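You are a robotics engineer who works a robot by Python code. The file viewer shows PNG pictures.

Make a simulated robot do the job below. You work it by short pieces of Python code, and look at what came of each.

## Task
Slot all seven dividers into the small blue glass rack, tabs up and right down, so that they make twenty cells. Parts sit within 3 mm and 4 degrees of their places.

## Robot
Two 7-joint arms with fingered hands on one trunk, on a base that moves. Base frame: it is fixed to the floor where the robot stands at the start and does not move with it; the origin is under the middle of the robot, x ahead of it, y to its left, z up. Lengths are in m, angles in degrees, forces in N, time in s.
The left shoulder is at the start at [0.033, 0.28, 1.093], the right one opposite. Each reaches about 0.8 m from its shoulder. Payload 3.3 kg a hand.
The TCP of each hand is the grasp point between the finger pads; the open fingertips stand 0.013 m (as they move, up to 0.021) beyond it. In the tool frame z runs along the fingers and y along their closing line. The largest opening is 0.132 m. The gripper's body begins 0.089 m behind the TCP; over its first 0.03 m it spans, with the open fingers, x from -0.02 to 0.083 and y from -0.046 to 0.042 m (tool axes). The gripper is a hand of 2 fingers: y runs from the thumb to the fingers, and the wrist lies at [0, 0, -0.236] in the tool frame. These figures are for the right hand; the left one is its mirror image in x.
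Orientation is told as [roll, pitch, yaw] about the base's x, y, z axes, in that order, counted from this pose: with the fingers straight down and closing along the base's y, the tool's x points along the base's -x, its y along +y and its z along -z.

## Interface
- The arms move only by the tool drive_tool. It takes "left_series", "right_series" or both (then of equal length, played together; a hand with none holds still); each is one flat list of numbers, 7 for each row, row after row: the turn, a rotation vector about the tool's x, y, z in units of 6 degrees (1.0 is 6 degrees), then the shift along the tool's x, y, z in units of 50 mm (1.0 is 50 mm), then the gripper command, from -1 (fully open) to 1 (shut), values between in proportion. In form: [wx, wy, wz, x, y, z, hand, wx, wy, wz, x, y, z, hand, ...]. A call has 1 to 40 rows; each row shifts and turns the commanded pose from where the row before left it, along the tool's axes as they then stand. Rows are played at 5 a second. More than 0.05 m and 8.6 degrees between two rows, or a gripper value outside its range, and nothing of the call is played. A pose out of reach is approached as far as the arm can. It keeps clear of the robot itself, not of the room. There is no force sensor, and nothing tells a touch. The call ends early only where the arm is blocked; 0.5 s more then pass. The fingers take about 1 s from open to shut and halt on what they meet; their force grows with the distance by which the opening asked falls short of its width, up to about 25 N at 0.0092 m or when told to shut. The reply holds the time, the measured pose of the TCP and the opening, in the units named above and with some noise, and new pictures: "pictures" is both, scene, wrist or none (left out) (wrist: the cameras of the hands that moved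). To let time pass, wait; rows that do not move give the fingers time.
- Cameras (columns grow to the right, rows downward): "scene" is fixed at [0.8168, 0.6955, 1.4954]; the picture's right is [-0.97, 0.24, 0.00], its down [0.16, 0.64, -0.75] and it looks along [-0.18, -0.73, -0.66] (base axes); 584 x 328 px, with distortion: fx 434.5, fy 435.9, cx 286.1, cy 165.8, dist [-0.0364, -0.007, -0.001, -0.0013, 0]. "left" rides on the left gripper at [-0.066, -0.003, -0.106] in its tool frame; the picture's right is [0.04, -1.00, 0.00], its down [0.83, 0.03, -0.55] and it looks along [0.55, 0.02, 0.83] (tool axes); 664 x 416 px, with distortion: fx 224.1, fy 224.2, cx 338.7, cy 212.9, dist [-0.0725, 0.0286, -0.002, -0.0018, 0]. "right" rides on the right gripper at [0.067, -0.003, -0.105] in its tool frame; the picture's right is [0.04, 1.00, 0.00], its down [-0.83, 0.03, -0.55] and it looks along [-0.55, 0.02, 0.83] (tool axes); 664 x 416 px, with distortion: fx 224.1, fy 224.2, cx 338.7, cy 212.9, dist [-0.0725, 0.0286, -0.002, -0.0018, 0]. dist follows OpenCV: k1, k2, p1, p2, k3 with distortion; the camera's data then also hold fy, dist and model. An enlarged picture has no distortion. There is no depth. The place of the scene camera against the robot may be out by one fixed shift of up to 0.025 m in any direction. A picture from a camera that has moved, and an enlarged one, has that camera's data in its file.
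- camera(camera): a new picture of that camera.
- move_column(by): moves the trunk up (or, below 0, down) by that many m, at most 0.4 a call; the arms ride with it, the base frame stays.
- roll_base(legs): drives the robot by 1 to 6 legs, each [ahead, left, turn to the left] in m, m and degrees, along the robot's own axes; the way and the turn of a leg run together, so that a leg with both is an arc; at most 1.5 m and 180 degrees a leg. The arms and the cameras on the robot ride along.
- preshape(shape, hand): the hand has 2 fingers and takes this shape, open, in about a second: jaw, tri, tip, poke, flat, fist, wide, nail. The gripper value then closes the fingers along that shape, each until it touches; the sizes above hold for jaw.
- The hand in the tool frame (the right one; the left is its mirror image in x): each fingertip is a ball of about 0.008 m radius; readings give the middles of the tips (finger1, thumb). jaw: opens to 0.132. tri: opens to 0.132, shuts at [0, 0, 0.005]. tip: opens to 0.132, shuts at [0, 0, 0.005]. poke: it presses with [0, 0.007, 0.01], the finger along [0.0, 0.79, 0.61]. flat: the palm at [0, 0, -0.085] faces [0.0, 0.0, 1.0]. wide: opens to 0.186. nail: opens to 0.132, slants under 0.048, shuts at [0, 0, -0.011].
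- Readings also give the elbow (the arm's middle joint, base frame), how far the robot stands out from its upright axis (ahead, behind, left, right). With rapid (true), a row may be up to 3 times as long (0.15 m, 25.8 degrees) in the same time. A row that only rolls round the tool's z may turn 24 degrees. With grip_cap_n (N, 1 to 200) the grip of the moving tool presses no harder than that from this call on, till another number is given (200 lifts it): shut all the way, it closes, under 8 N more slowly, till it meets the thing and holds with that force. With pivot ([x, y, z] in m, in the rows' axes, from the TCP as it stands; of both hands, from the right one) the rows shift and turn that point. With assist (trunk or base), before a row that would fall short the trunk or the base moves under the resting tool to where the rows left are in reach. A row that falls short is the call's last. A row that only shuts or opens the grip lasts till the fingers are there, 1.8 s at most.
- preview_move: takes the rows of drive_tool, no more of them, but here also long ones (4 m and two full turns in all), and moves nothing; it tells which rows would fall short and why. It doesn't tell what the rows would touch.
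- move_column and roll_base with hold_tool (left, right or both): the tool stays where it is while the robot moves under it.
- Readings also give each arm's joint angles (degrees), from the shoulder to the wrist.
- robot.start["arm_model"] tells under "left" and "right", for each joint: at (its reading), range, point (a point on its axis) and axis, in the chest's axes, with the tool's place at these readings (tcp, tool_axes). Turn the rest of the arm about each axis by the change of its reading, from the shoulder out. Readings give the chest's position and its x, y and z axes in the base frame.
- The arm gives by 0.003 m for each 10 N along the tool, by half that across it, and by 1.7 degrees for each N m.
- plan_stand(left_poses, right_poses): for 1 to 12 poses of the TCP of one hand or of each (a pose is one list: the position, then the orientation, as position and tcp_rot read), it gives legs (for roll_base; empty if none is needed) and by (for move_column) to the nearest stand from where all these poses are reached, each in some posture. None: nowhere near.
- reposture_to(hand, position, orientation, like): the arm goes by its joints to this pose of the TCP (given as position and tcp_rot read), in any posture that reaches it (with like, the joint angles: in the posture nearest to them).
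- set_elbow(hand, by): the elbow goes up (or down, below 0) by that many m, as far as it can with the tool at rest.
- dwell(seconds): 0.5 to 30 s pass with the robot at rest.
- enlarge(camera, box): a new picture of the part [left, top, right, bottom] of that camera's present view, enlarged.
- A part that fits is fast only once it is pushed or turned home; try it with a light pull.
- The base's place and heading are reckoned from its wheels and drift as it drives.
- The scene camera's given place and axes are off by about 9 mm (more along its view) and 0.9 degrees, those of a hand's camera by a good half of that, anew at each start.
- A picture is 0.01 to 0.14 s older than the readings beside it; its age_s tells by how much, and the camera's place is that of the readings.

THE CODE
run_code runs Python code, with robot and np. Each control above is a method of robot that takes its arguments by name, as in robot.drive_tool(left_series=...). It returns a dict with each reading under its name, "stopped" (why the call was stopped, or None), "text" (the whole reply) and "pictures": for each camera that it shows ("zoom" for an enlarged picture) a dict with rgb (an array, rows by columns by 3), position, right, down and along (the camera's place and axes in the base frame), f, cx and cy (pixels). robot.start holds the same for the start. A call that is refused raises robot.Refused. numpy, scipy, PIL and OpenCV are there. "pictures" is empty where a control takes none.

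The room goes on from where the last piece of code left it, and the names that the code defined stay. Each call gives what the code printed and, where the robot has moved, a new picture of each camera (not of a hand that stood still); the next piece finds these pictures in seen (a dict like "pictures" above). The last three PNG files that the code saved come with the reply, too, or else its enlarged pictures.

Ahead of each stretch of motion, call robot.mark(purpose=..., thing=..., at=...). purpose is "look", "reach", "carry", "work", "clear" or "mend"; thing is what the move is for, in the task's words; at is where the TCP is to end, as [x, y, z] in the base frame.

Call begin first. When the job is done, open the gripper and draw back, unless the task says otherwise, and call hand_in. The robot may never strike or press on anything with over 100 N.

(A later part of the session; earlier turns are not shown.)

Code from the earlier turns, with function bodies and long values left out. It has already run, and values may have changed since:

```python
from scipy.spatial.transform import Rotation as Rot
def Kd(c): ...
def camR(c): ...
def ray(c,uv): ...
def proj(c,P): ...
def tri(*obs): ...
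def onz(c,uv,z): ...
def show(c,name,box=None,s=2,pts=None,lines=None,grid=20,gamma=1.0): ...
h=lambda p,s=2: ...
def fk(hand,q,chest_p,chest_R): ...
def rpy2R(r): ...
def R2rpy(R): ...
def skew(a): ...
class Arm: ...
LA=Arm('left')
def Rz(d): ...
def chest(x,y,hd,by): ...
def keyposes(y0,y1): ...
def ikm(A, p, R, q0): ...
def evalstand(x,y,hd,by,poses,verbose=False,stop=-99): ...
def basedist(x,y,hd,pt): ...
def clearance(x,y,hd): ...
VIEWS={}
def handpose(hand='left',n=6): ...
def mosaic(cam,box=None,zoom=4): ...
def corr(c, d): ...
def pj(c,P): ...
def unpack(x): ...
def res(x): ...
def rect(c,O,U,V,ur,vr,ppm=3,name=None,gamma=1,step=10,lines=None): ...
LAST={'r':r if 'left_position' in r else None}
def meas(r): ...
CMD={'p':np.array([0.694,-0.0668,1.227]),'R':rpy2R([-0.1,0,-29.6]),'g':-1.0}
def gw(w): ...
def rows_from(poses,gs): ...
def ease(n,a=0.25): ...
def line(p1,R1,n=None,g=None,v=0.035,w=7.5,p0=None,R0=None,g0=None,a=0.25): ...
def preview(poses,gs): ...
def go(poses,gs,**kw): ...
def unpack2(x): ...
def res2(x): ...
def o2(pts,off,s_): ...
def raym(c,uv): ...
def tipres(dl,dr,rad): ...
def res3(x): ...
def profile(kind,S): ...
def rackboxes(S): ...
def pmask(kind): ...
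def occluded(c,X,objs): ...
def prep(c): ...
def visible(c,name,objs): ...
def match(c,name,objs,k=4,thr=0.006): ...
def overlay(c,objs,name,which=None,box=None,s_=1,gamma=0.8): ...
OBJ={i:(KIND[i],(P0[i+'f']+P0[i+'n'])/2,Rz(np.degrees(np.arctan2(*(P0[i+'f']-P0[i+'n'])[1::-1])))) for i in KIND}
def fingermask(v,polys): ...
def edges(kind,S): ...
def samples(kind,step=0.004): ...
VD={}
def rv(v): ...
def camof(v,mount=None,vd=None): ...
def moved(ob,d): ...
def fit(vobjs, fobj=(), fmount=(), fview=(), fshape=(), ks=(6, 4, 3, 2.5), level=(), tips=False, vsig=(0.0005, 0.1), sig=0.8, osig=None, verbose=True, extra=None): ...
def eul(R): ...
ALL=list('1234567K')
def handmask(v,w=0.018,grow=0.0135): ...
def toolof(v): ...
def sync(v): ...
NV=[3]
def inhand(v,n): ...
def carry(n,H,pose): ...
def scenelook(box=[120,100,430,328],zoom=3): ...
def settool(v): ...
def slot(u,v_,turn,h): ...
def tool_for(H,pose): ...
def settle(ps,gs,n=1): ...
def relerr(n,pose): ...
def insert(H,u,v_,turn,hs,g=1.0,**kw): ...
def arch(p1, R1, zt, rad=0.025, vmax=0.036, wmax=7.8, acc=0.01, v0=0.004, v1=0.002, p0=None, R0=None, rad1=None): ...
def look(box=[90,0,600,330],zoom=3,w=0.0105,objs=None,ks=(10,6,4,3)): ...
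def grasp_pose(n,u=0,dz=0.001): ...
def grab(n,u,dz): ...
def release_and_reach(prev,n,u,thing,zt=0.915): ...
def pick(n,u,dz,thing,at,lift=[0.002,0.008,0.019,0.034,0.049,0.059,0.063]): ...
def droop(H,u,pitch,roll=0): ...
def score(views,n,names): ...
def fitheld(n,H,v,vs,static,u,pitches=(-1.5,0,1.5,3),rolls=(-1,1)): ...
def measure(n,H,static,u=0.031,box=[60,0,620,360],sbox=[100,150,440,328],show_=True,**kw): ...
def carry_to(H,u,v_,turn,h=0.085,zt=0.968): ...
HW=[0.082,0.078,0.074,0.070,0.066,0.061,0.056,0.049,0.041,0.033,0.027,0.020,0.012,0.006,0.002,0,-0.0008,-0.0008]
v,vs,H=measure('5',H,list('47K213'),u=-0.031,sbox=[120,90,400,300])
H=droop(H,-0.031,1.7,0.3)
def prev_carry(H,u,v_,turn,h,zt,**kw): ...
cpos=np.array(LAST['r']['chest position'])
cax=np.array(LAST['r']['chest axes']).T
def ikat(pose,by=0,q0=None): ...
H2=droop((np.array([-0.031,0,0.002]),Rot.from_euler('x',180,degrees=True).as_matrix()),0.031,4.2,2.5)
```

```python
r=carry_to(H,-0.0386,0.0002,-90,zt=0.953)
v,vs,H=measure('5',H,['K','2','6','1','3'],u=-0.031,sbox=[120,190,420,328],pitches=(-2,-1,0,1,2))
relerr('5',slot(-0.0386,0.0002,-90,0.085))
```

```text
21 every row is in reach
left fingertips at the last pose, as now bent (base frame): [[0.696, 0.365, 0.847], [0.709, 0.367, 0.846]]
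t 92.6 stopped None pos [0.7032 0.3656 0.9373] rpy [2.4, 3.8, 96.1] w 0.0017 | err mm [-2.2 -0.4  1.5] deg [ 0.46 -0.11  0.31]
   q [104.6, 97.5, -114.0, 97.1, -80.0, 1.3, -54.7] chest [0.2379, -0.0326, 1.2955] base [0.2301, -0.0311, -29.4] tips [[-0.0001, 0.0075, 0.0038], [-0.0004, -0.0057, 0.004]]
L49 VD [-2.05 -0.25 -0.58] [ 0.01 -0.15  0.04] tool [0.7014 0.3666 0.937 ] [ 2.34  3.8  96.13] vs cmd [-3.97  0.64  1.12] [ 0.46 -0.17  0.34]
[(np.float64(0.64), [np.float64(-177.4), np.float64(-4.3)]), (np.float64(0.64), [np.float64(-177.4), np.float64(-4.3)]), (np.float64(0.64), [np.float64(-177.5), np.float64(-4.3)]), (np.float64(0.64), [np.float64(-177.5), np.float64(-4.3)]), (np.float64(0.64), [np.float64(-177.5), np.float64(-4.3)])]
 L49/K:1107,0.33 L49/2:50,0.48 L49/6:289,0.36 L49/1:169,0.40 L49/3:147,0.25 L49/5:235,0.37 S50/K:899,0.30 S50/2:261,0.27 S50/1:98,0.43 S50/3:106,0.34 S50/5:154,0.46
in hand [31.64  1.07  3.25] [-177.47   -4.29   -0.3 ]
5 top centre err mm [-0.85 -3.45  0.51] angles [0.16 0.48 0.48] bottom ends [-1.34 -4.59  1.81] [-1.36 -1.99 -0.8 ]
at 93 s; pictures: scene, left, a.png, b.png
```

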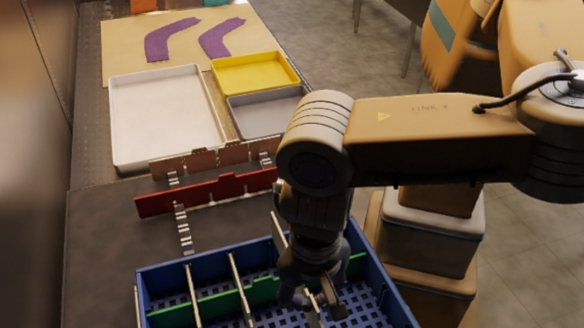

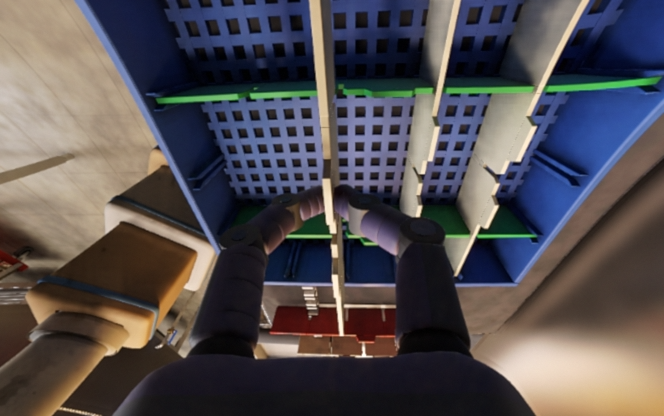

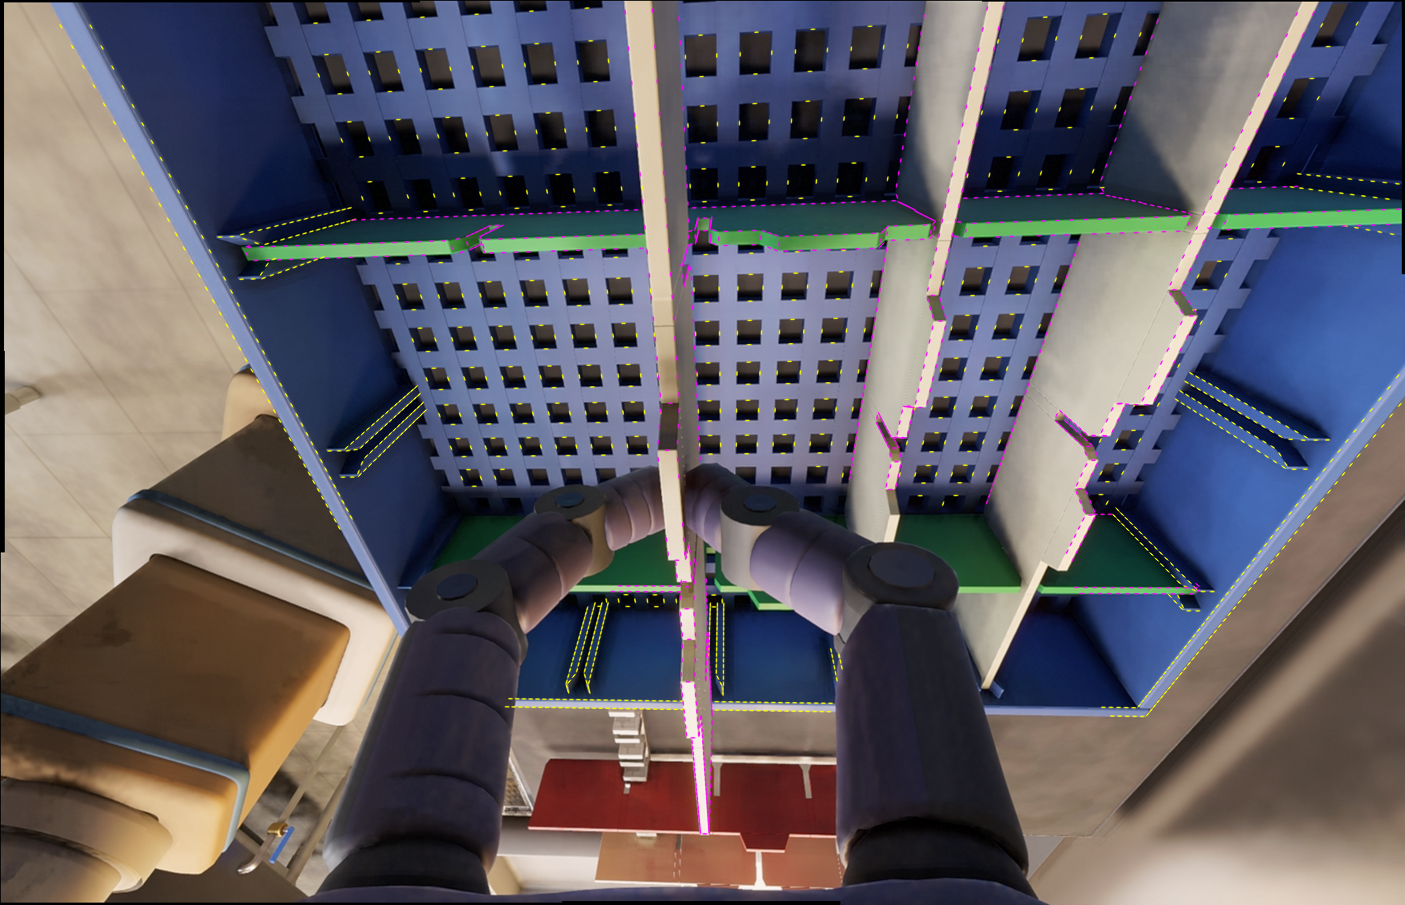

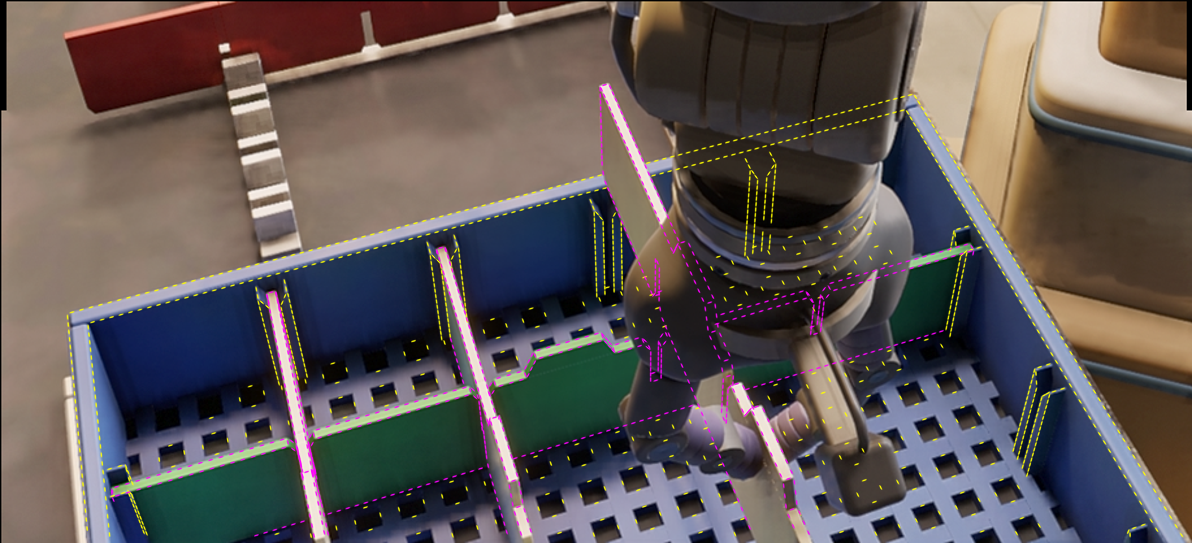

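```python
sync(v)
H=droop(H,-0.031,0.25,0)
tp,tR=tool_for(H,slot(-0.0388,0.0002,-90,0.076))
ps,gs=line(tp,tR,n=3,a=0.4);ps,gs=settle(ps,gs,1)
r=go(ps,gs)
v,vs,H=measure('5',H,['K','2','6','1','3'],u=-0.031,sbox=[120,190,420,328],pitches=(-1,0,1),rolls=(0,))
relerr('5',slot(-0.0386,0.0002,-90,0.076))
```

```text
t 93.6 stopped None pos [0.7065 0.3658 0.9275] rpy [2.4, 4.8, 95.5] w 0.0017 | err mm [ 1.4 -0.4  0.3] deg [-0.24 -0.14 -0.15]
   q [103.3, 96.7, -115.8, 95.0, -76.4, 2.7, -56.6] chest [0.2378, -0.0326, 1.2955] base [0.2301, -0.0311, -29.4] tips [[-0.0001, 0.0075, 0.0038], [-0.0004, -0.0057, 0.004]]
L51 VD [-2.55 -1.07  0.06] [ 0.03 -0.07  0.03] tool [0.705  0.3661 0.9269] [ 2.38  4.89 95.62] vs cmd [-0.05 -0.11 -0.24] [-0.33 -0.17 -0.03]
[(np.float64(0.69), [np.float64(-177.5), np.float64(-4.5)]), (np.float64(0.69), [np.float64(-177.5), np.float64(-4.5)]), (np.float64(0.69), [np.float64(-177.5), np.float64(-4.5)])]
 L51/K:1067,0.33 L51/2:57,0.49 L51/6:275,0.33 L51/1:165,0.37 L51/3:135,0.31 L51/5:233,0.31 S52/K:857,0.31 S52/2:255,0.27 S52/1:98,0.43 S52/3:106,0.34 S52/5:160,0.49
in hand [31.57  1.08  3.17] [-177.46   -4.44   -0.3 ]
5 top centre err mm [ 0.   -0.23  0.16] angles [ 0.12 -0.45 -0.05] bottom ends [ 0.48  0.04 -1.06] [ 0.47 -0.24  1.38]
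at 94 s; pictures: scene, left, a.png, b.png
```

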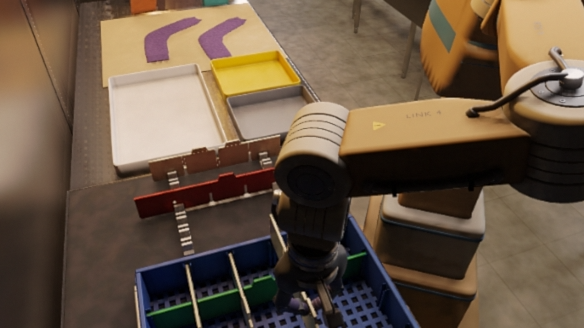

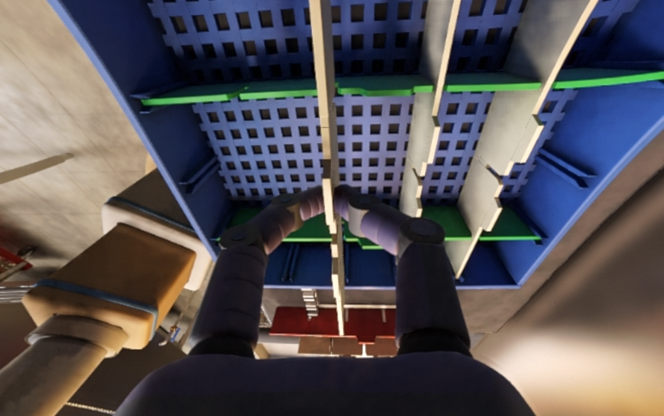

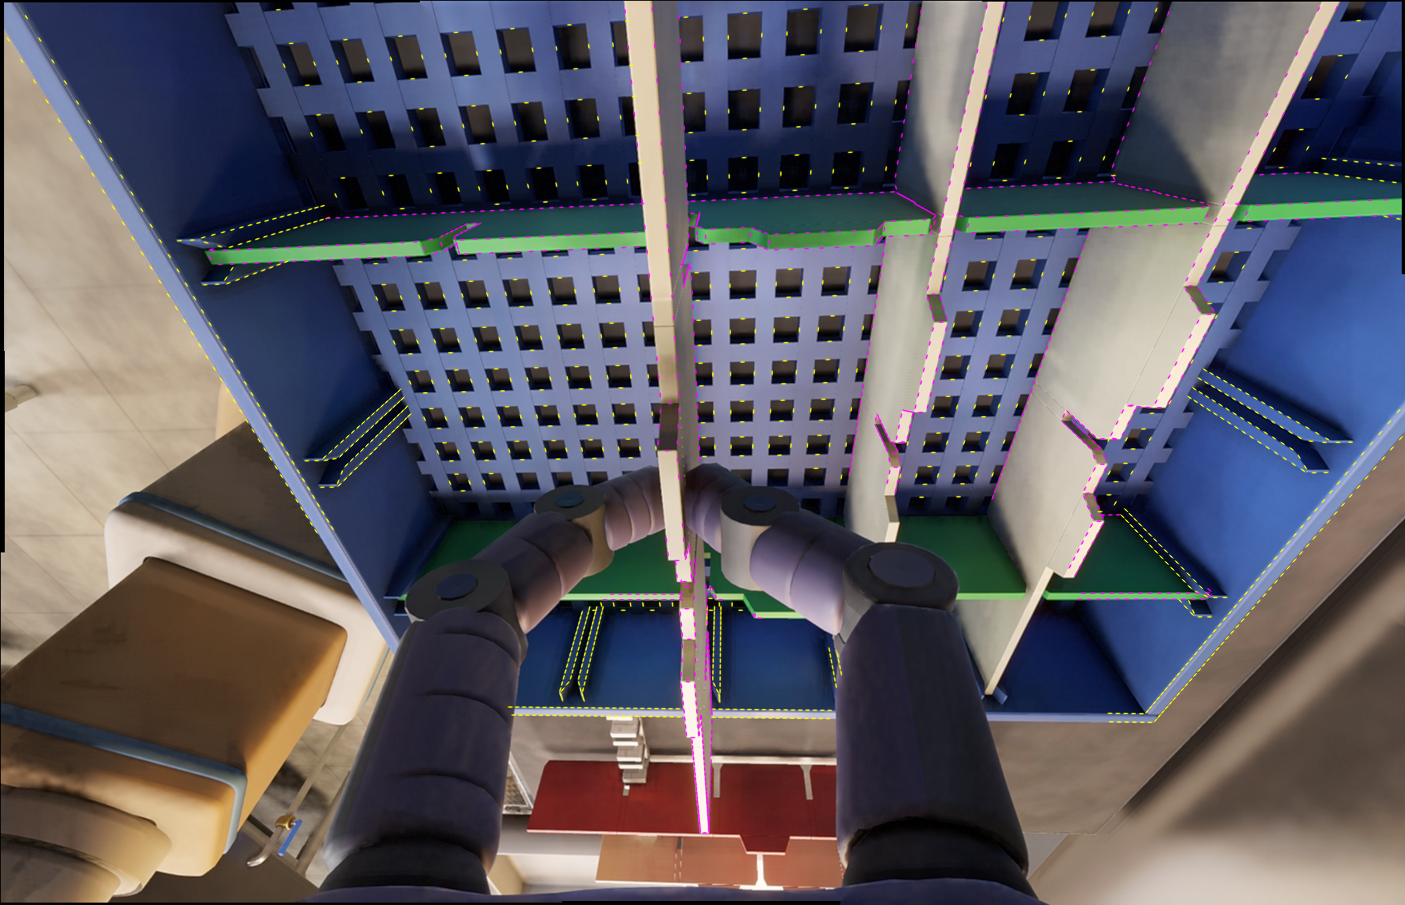

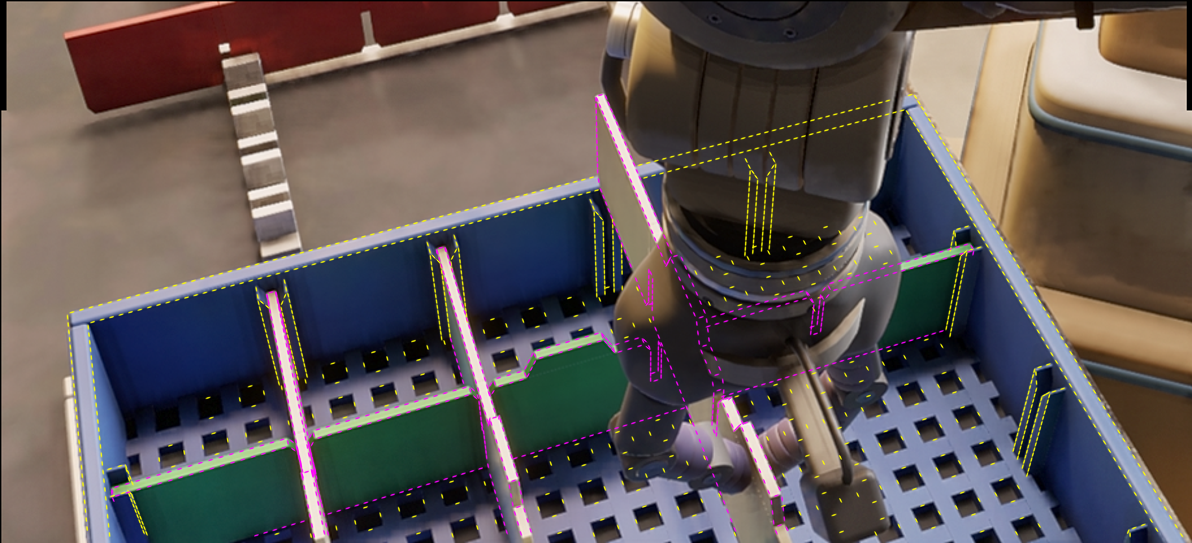

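```python
def insert(H,u,v_,turn,hs,g=1.0,du=0,**kw):
    ps=[tool_for(H,slot(u+du*(1-max(h_,0)/hs[0]),v_,turn,h_)) for h_ in hs]
    return go(ps,[g]*len(ps),**kw)
sync(v)
H=droop(H,-0.031,0.4,0)
r=insert(H,-0.0387,0.0002,-90,HW[2:],du=-0.001)
v,vs,H=measure('5',H,['K','2','6','1','3'],u=-0.031,sbox=[120,190,420,328],pitches=(-1,0,1),rolls=(0,))
relerr('5',slot(-0.039,0.0,-90,0.0))
```

```text
t 97.0 stopped None pos [0.7054 0.3654 0.8519] rpy [2.5, 4.8, 95.6] w 0.0017 | err mm [ 1.2 -0.6  1.7] deg [ 0.05 -0.02 -0.08]
   q [91.0, 89.0, -127.3, 89.1, -52.4, 5.8, -54.7] chest [0.2379, -0.0328, 1.2956] base [0.2301, -0.0311, -29.4] tips [[-0.0001, 0.0075, 0.0038], [-0.0004, -0.0057, 0.004]]
L53 VD [0.67 0.97 0.09] [0.16 0.04 0.13] tool [0.7077 0.3663 0.8515] [ 2.53  4.63 95.63] vs cmd [3.52 0.28 1.3 ] [ 0.22  0.03 -0.05]
[(np.float64(0.58), [np.float64(-177.4), np.float64(-4.8)]), (np.float64(0.58), [np.float64(-177.4), np.float64(-4.8)]), (np.float64(0.57), [np.float64(-177.4), np.float64(-5.0)])]
 L53/K:404,0.63 L53/2:101,0.47 L53/6:187,0.68 L53/1:69,0.44 L53/3:47,0.28 L53/5:186,0.29 S54/K:815,0.36 S54/2:244,0.22 S54/1:93,0.36 S54/3:105,0.34 S54/5:91,0.92
in hand [31.44  0.94  2.82] [-177.42   -4.73   -0.35]
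5 top centre err mm [-0.17  3.28  0.55] angles [0.08 0.01 0.02] bottom ends [-0.17  3.3   0.56] [-0.17  3.42  0.54]
at 97 s; pictures: scene, left, a.png, b.png
```

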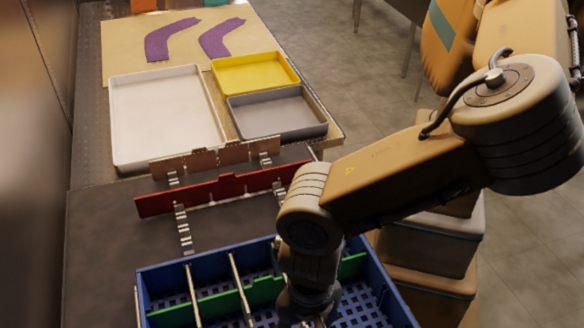

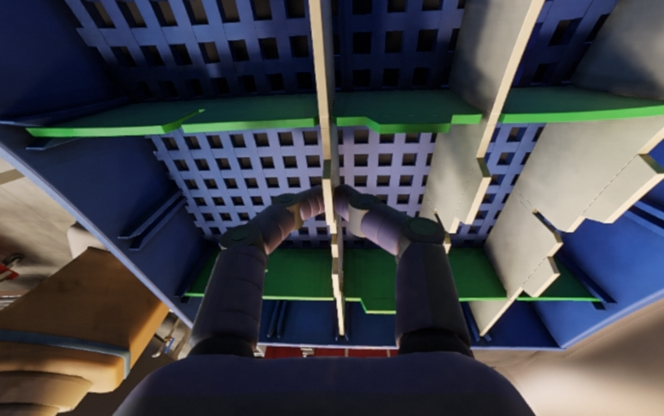

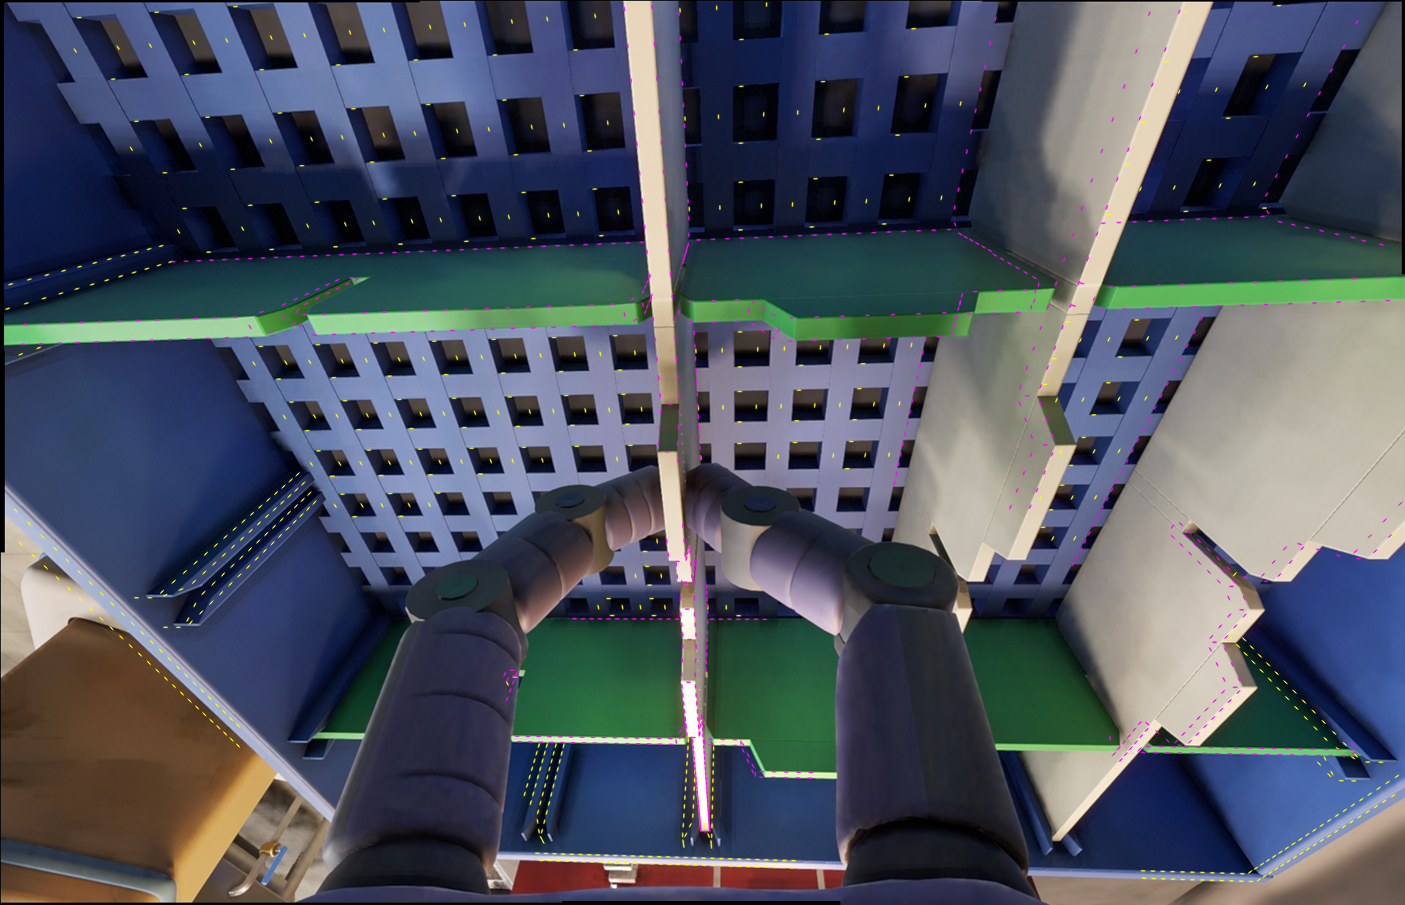

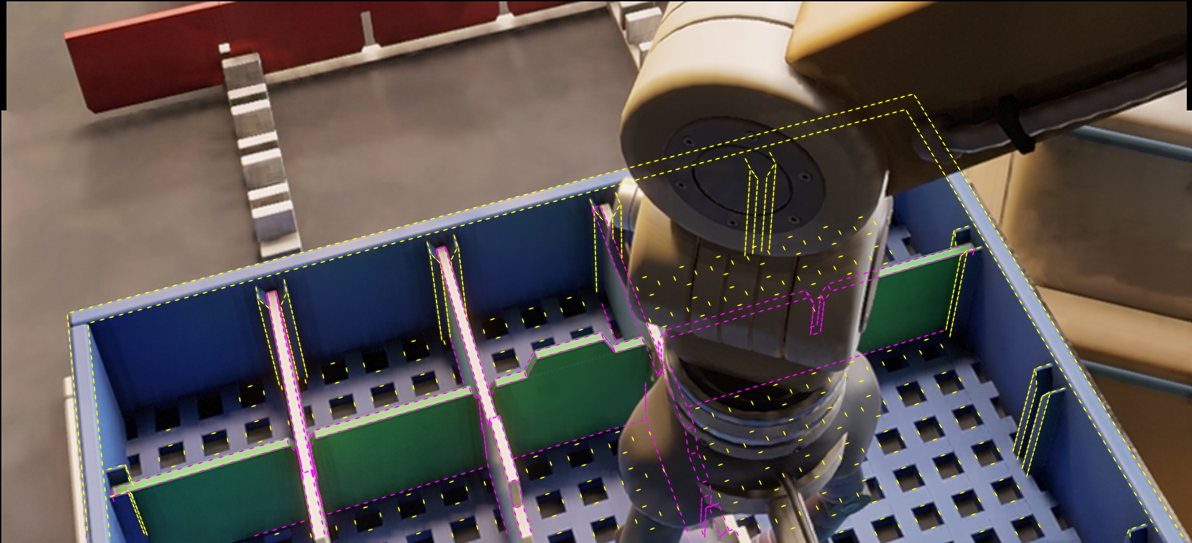

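```python
def fitview(v,static,hidden=[]):
    res_=[]
    for d in [(0,0),(-2.5,0),(2.5,0),(0,-2.5),(0,2.5)]:
        VD[v]=np.array([d[0]-0.8,d[1]-0.3,-0.6,0,0,0])/1000
        fit({v:static+hidden},fview=[v],ks=(8,5,3),vsig=(0.003,0.5),verbose=False)
        sc=np.mean([score([v],n,static+hidden) for n in static if len(visible(camof(v),n,{k:OBJ[k] for k in static+hidden})[0])>40])
        res_.append((sc,VD[v].copy()))
    res_.sort(key=lambda a:-a[0]);VD[v]=res_[0][1];p,R=toolof(v)
    print(v,'scores',[round(float(a[0]),2) for a in res_],'VD',(VD[v][:3]*1000).round(2),'tool',p,R2rpy(R).round(2),'vs cmd',((p-CMD['p'])*1000).round(2),np.degrees(Rot.from_matrix(R@CMD['R'].T).as_rotvec()).round(2))
def measure(n,H,static,u=0.031,box=[60,0,620,360],sbox=[100,150,440,328],show_=True,**kw):
    NV[0]+=1;v='L%d'%NV[0];VIEWS[v]=mosaic('left',box,3);settool(v);handmask(v,0.0105)
    vs=scenelook(sbox)
    carry(n,H,toolof(v));OBJ['~h']=OBJ[n];fitview(v,static,['~h']);del OBJ['~h']
    H2=fitheld(n,H,v,vs,static,u,**kw)
    if show_:
        ob={k:OBJ[k] for k in static+[n]}
        overlay(camof(v),ob,'a.png',s_=0.8);overlay(camof(vs),ob,'b.png',s_=1.3)
    return v,vs,H2
def look(box=[60,0,664,330],zoom=3,w=0.016,objs=None):
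    NV[0]+=1;v='L%d'%NV[0];VIEWS[v]=mosaic('left',box,zoom);settool(v);handmask(v,w);fitview(v,objs);return v
st_=['K','2','6','1','3']
fitview(v,st_)
H=fitheld('5',H,v,vs,st_,-0.031,pitches=(-1,0,1),rolls=(0,))
relerr('5',slot(-0.039,0.0,-90,0.0))
overlay(camof(v),OBJ,'a.png',s_=0.8)
```

```text
L53 scores [0.64, 0.62, 0.4, 0.29, 0.24] VD [-2.86  0.42 -0.58] tool [0.7042 0.3658 0.8508] [ 2.54  4.81 95.62] vs cmd [-0.01 -0.27  0.63] [ 0.04  0.02 -0.05]
[(np.float64(0.6), [np.float64(-177.4), np.float64(-4.8)]), (np.float64(0.6), [np.float64(-177.4), np.float64(-4.8)]), (np.float64(0.59), [np.float64(-177.4), np.float64(-5.1)])]
 L53/K:647,0.45 L53/2:133,0.48 L53/6:193,0.50 L53/1:127,0.71 L53/3:76,0.34 L53/5:200,0.30 S54/K:820,0.36 S54/2:250,0.22 S54/1:93,0.36 S54/3:105,0.34 S54/5:99,0.62
in hand [31.4   0.93  2.79] [-177.42   -4.78   -0.35]
5 top centre err mm [-0.16 -0.59  0.38] angles [ 0.01 -0.01 -0.02] bottom ends [-0.15 -0.52  0.34] [-0.15 -0.64  0.42]
at 97 s; pictures: a.png
```

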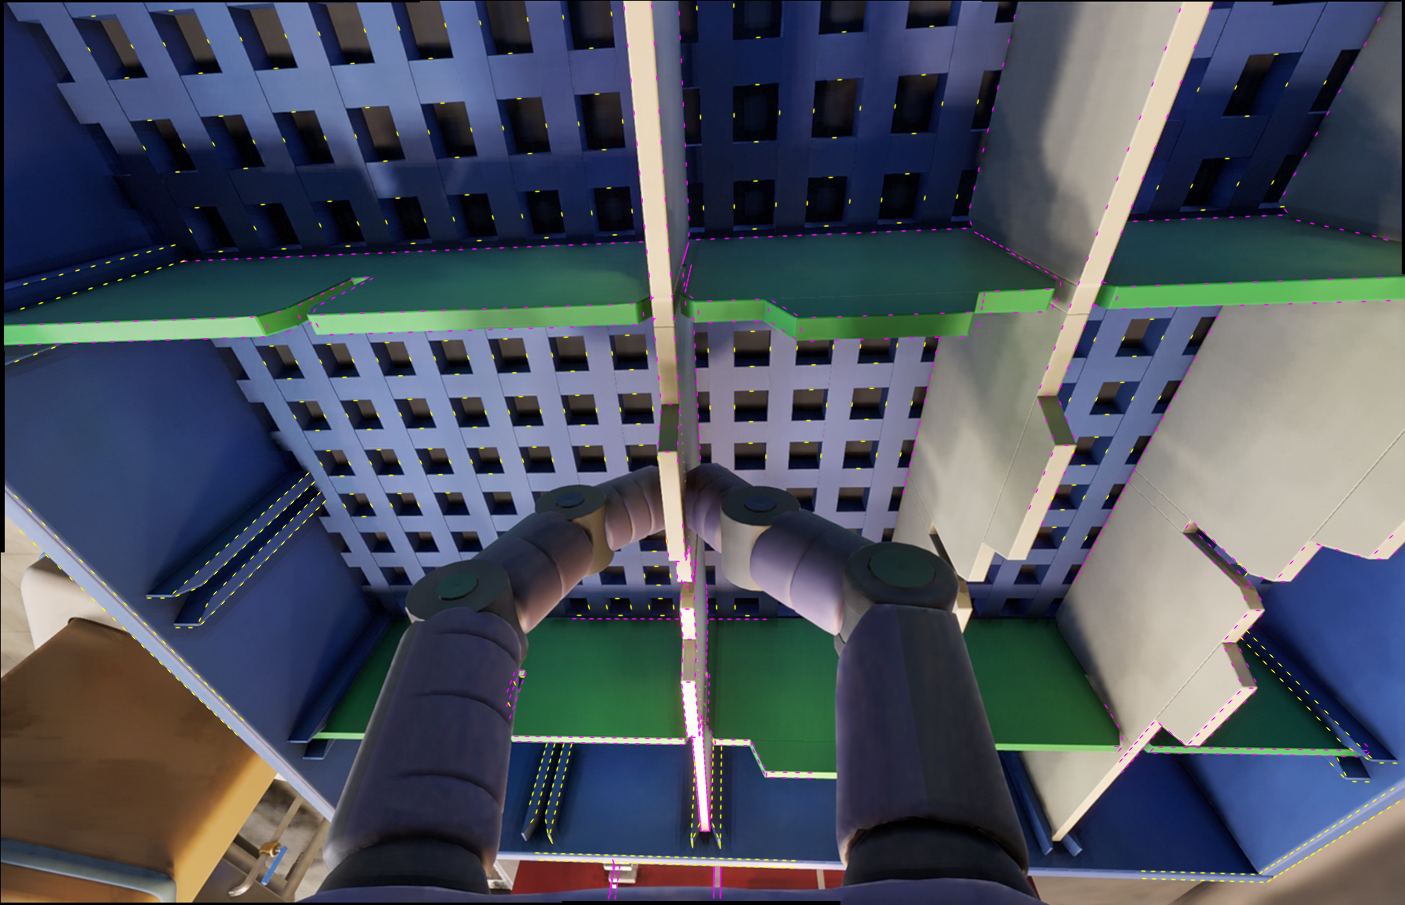

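```python
sync(v)
r=release_and_reach('third white short divider','7',-0.033,'fourth white short divider')
v=look(objs=list('47K'));vs=scenelook([120,125,430,328])
fit({v:ALL,vs:ALL},fobj=['7','5','2'],fview=[v],ks=(4,3),vsig=(0.003,0.5),level=['7']);print(OBJ['7'][1],eul(OBJ['7'][2]));relerr('5',slot(-0.039,0.0,-90,0.0));relerr('2',slot(0,-0.078,0,0))
overlay(camof(v),OBJ,'a.png',s_=0.7);overlay(camof(vs),OBJ,'b.png',s_=1.2)
gp,gR=grasp_pose('7',-0.033,0.001);sync(v);ps,gs=line(gp,gR,n=5,a=0.4);print(preview(ps,gs))
```

```text
t 98.3 stopped None pos [0.7053 0.3661 0.8514] rpy [2.6, 4.9, 95.6] w 0.0164 | err mm [1.1 0.3 0.6] deg [-0.09  0.04 -0.03]
   q [90.9, 89.1, -127.4, 89.2, -52.2, 5.8, -54.7] chest [0.2378, -0.0328, 1.2955] base [0.23, -0.0311, -29.4] tips [[0.0002, 0.0158, 0.005], [-0.0004, -0.0163, 0.0038]]
20 every row is in reach
left fingertips at the last pose, as now bent (base frame): [[0.761, -0.137, 0.878], [0.758, -0.106, 0.879]]
t 102.8 stopped None pos [ 0.7614 -0.1242  0.8837] rpy [-0.1, -0.1, -174.4] w 0.016 | err mm [ 2.4 -3.1 -1.1] deg [ 0.09  0.11 -0.17]
   q [83.4, -4.1, -119.2, 28.1, -69.2, 21.2, 73.1] chest [0.2365, -0.0376, 1.292] base [0.2301, -0.0311, -29.4] tips [[0.0002, 0.0158, 0.005], [-0.0004, -0.0163, 0.0038]]
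L55 scores [0.61, 0.57, 0.57, 0.51, 0.42] VD [-0.01 -0.11 -0.97] tool [ 0.761  -0.1241  0.8826] [  -0.59   -0.13 -174.35] vs cmd [ 2.01 -3.05 -2.15] [ 0.57  0.19 -0.11]
 L55/1:7,1.48 L55/2:11,0.07 L55/4:130,0.59 L55/7:284,0.30 L55/K:67,0.49 S56/1:95,0.40 S56/2:314,0.18 S56/3:105,0.34 S56/4:395,0.32 S56/5:146,0.37 S56/7:345,0.25 S56/K:975,0.30
[ 0.7919 -0.1185  0.8504] [-0.21    0.0027  5.7144]
5 top centre err mm [ 0.08 -0.61 -0.07] angles [ 0.07 -0.2  -0.02] bottom ends [ 0.29 -0.49 -0.6 ] [ 0.29 -0.59  0.46]
2 top centre err mm [0.1  0.54 0.64] angles [-0.03 -0.16  0.07] bottom ends [0.27 0.27 0.1 ] [0.27 0.75 1.17]
every row is in reach
left fingertips at the last pose, as now bent (base frame): [[0.759, -0.135, 0.846], [0.756, -0.103, 0.846]]
at 103 s; pictures: scene, left, a.png, b.png
```

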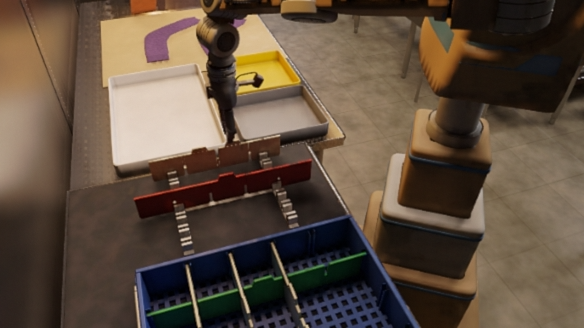

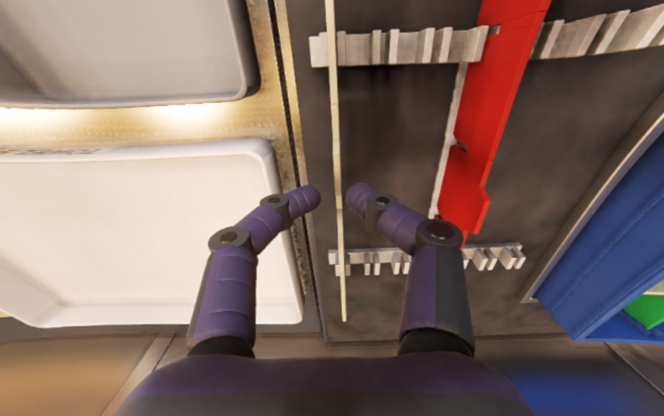

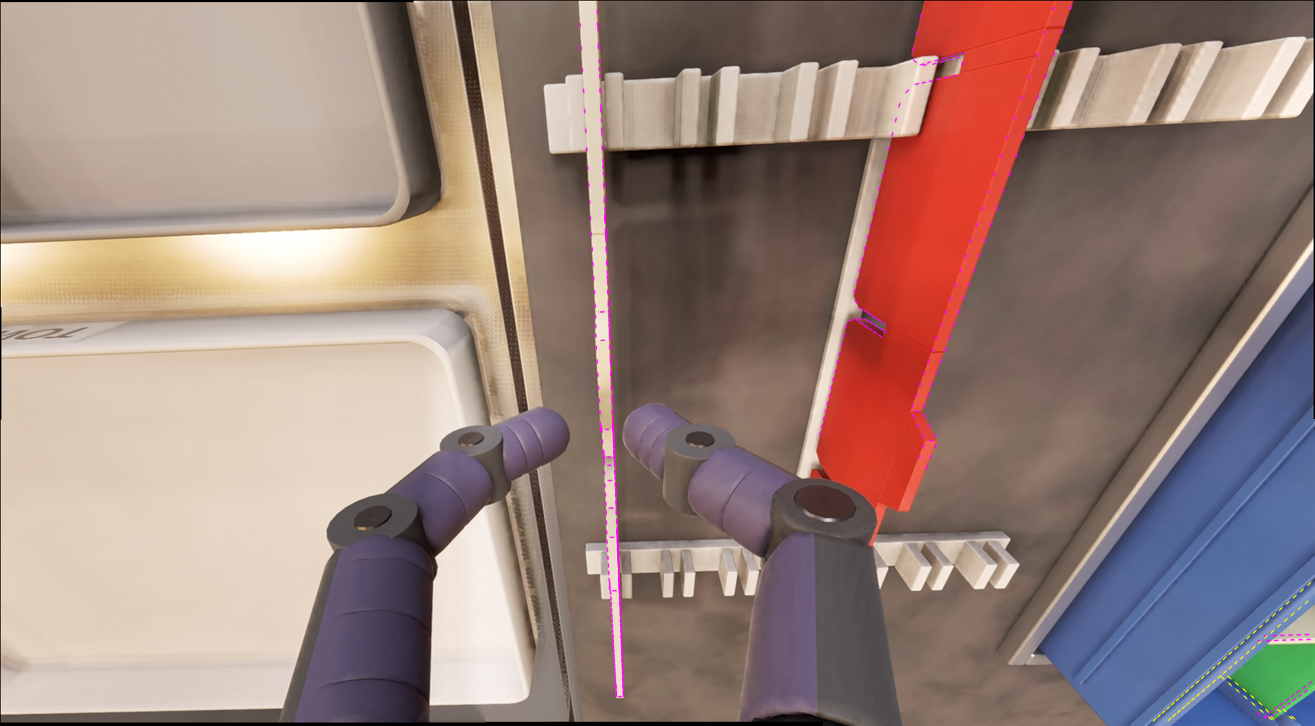

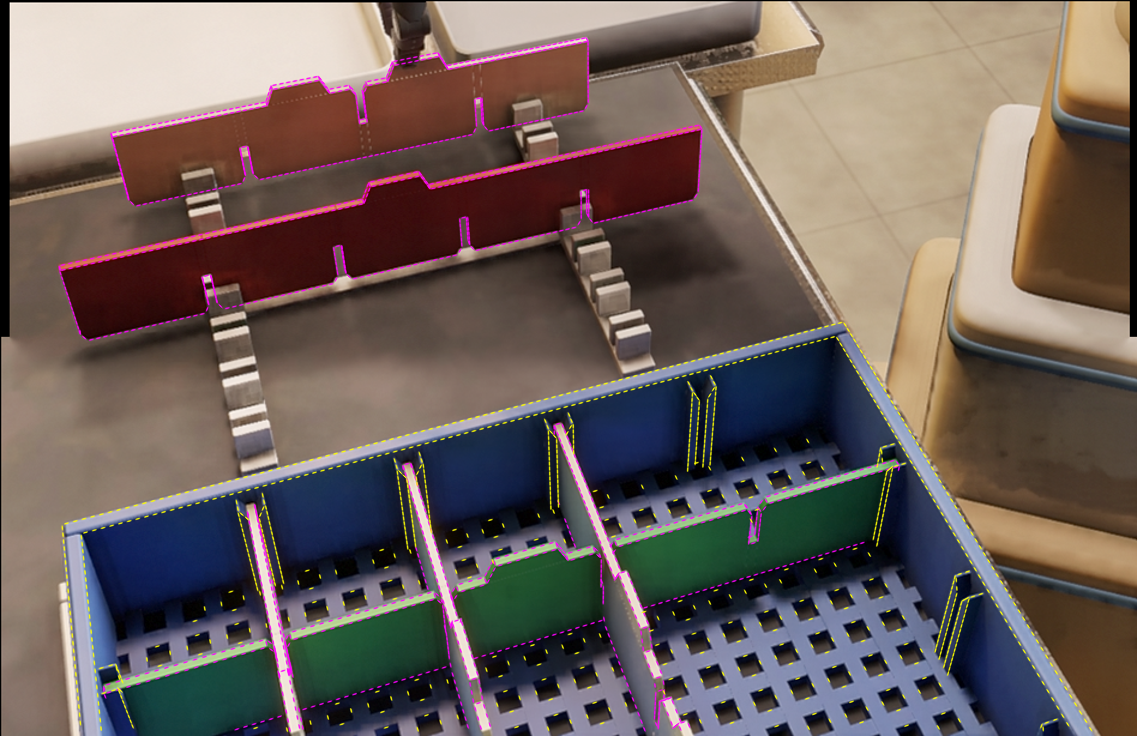

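```python
OBJ['7']=('W',np.array([0.7918,-0.1178,0.8509]),Rz(5.77))
VD[v][3:]=0;fit({v:list('47K')},fview=[v],ks=(6,4,3),vsig=(0.003,0.03));print(toolof(v)[0],R2rpy(toolof(v)[1]))
sync(v)
H=pick('7',-0.032,0.002,'fourth white short divider',slot(-0.117,0.031,0,0)[0])
H=droop(H,-0.031,2.4,1.5)
v,vs,H=measure('7',H,list('4K'),u=-0.031,sbox=[120,80,400,300]);print(OBJ['7'][1],eul(OBJ['7'][2]))
sync(v);Hn=droop(H,-0.031,1.7,0.3)
for zt in (0.953,0.948): print(zt,prev_carry(Hn,-0.117,0.0002,-90,0.085,zt)[2])
```

```text
L55/4:131,0.42 L55/7:283,0.54 L55/K:52,0.54
[ 0.7612 -0.1238  0.8833] [  -0.1527   -0.1146 -174.326 ]
t 105.5 stopped None pos [ 0.7598 -0.1216  0.8509] rpy [-0.2, -0.1, -174.4] w 0.0 | err mm [-0.2 -0.6 -2. ] deg [ 0.19  0.12 -0.17]
   q [79.0, -7.6, -128.4, 21.4, -63.1, 28.3, 75.1] chest [0.2366, -0.0378, 1.292] base [0.2301, -0.0311, -29.4] tips [[-0.0001, 0.0068, 0.0045], [-0.0005, -0.0068, 0.0037]]
t 107.9 stopped None pos [ 0.757  -0.1197  0.916 ] rpy [-0.1, -0.1, -174.4] w 0.0 | err mm [-3.   1.3  0.1] deg [ 0.09  0.11 -0.17]
   q [88.4, 2.1, -112.8, 41.2, -72.9, 15.5, 77.0] chest [0.2367, -0.0375, 1.292] base [0.2301, -0.0311, -29.4] tips [[-0.0001, 0.0068, 0.0045], [-0.0005, -0.0068, 0.0037]]
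L57 scores [0.71, 0.71, 0.71, 0.52, 0.45] VD [ 0.73 -0.15 -0.36] tool [ 0.7582 -0.1194  0.9158] [  -0.04   -0.18 -174.39] vs cmd [-1.76  1.61 -0.1 ] [ 0.02  0.18 -0.16]
[(np.float64(0.77), [np.float64(-178.1), np.float64(-2.6)]), (np.float64(0.77), [np.float64(-178.1), np.float64(-2.6)]), (np.float64(0.77), [np.float64(-178.1), np.float64(-2.6)]), (np.float64(0.77), [np.float64(-178.1), np.float64(-2.6)]), (np.float64(0.77), [np.float64(-178.1), np.float64(-2.6)])]
 L57/4:143,0.19 L57/K:134,0.85 L57/7:238,0.28 S58/4:398,0.30 S58/K:766,0.36 S58/7:315,0.33
in hand [32.03 -0.31  1.5 ] [-178.1    -2.58   -0.13]
[ 0.79   -0.116   0.9142] [1.9393 2.7571 5.7332]
0.953 every row is in reach
0.948 every row is in reach
at 108 s; pictures: scene, left, a.png, b.png
```

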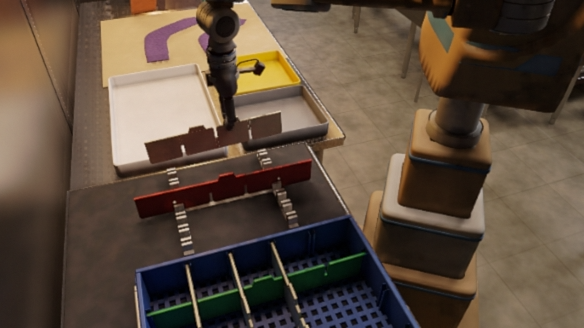

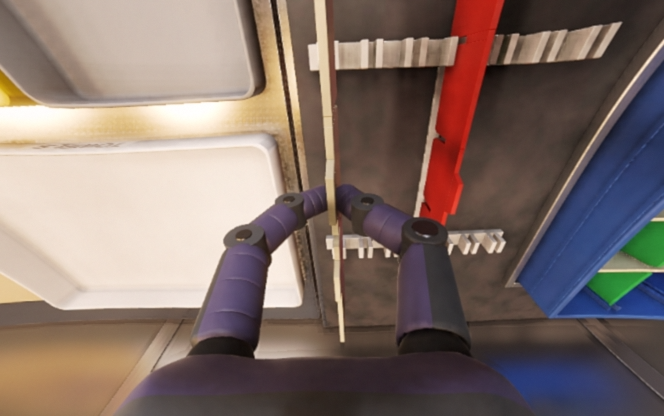

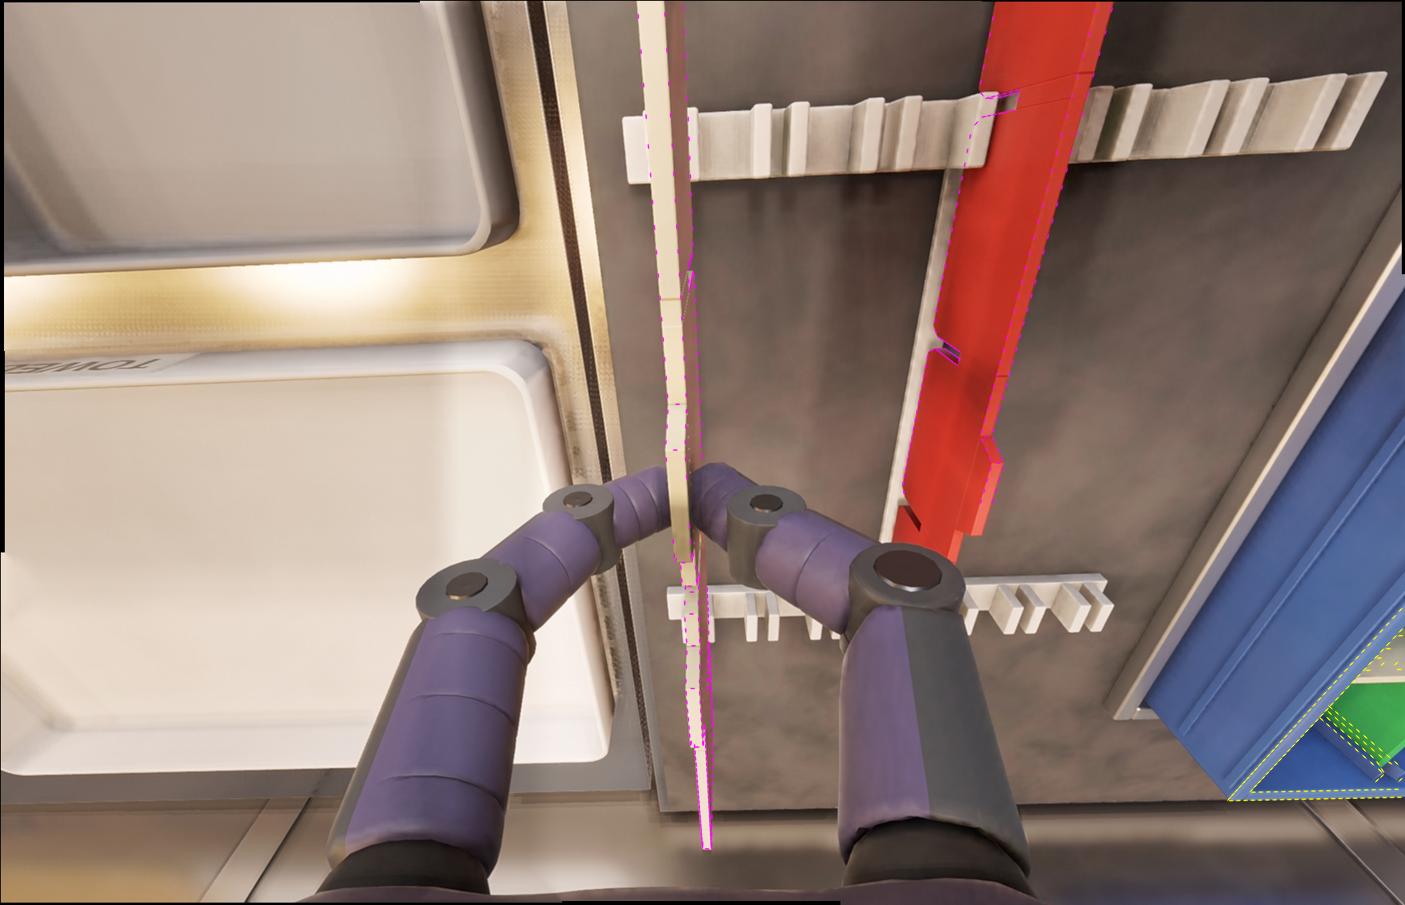

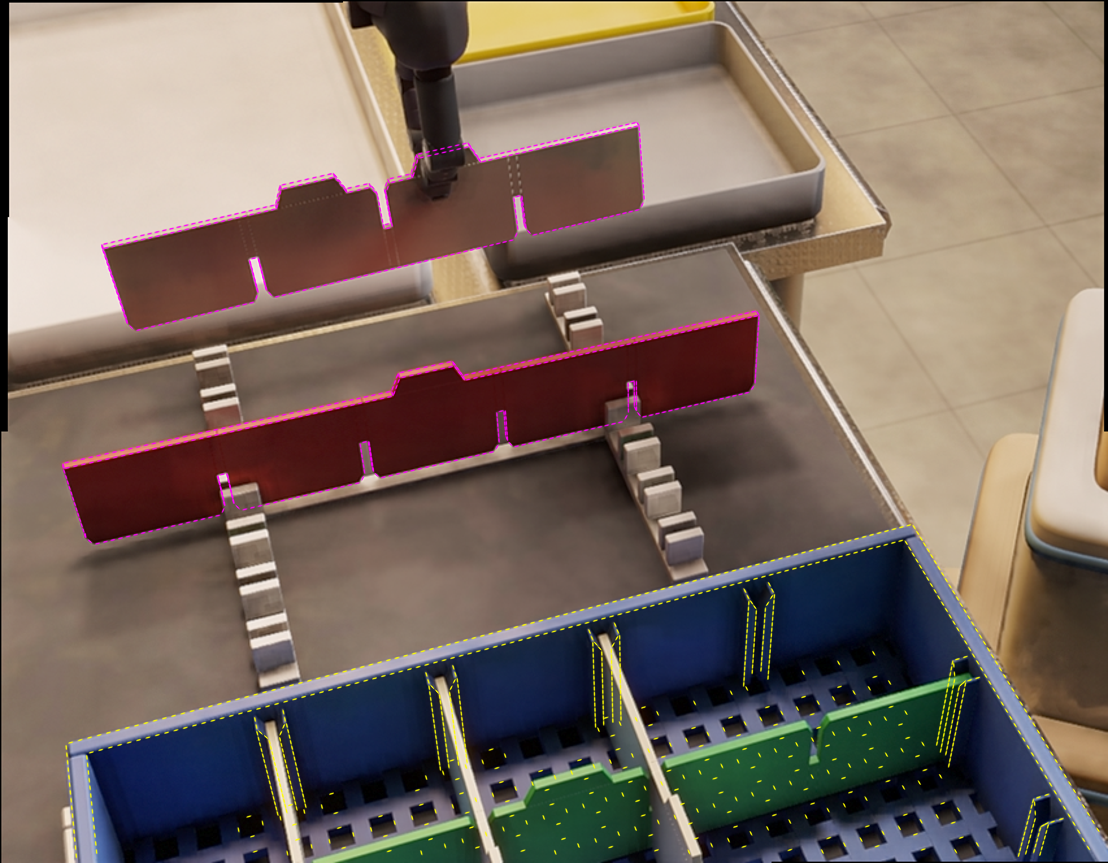

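```python
H=Hn
r=carry_to(H,-0.117,0.0002,-90,zt=0.951)
st_=['K','2','6','1','3','5']
v,vs,H=measure('7',H,st_,u=-0.031,sbox=[120,190,440,328],pitches=(-2,-1,0,1,2))
relerr('7',slot(-0.117,0.0002,-90,0.085))
```

```text
22 every row is in reach
left fingertips at the last pose, as now bent (base frame): [[0.619, 0.358, 0.843], [0.632, 0.359, 0.843]]
t 113.3 stopped None pos [0.6249 0.358  0.9351] rpy [2.0, 4.1, 96.2] w 0.0 | err mm [-0.8 -0.5 -0.3] deg [ 0.2  -0.18  0.46]
   q [84.3, 109.9, -100.2, 119.1, -73.4, -1.7, -46.2] chest [0.2366, -0.0317, 1.2942] base [0.2301, -0.0311, -29.4] tips [[-0.0001, 0.0068, 0.0045], [-0.0005, -0.0068, 0.0037]]
L59 scores [0.77, 0.77, 0.77, 0.44, 0.39] VD [-1.97 -1.05 -1.69] tool [0.6231 0.3588 0.9345] [ 1.91  4.1  96.2 ] vs cmd [-2.62  0.24 -0.87] [ 0.21 -0.27  0.46]
[(np.float64(0.74), [np.float64(-177.4), np.float64(-4.5)]), (np.float64(0.74), [np.float64(-177.4), np.float64(-4.5)]), (np.float64(0.74), [np.float64(-177.4), np.float64(-4.5)]), (np.float64(0.74), [np.float64(-177.4), np.float64(-4.5)]), (np.float64(0.74), [np.float64(-177.4), np.float64(-4.5)])]
 L59/K:803,0.33 L59/2:93,0.43 L59/6:192,0.36 L59/1:178,0.46 L59/3:167,0.36 L59/5:145,0.29 L59/7:226,0.32 S60/K:846,0.33 S60/2:268,0.19 S60/1:91,0.37 S60/3:105,0.31 S60/5:145,0.36 S60/7:193,0.35
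in hand [32.54 -0.41  2.71] [-177.41   -4.51   -0.32]
7 top centre err mm [-0.04 -2.22 -1.22] angles [0.66 0.41 0.59] bottom ends [-0.47 -3.13 -0.09] [-0.49  0.06 -2.33]
at 113 s; pictures: scene, left, a.png, b.png
```

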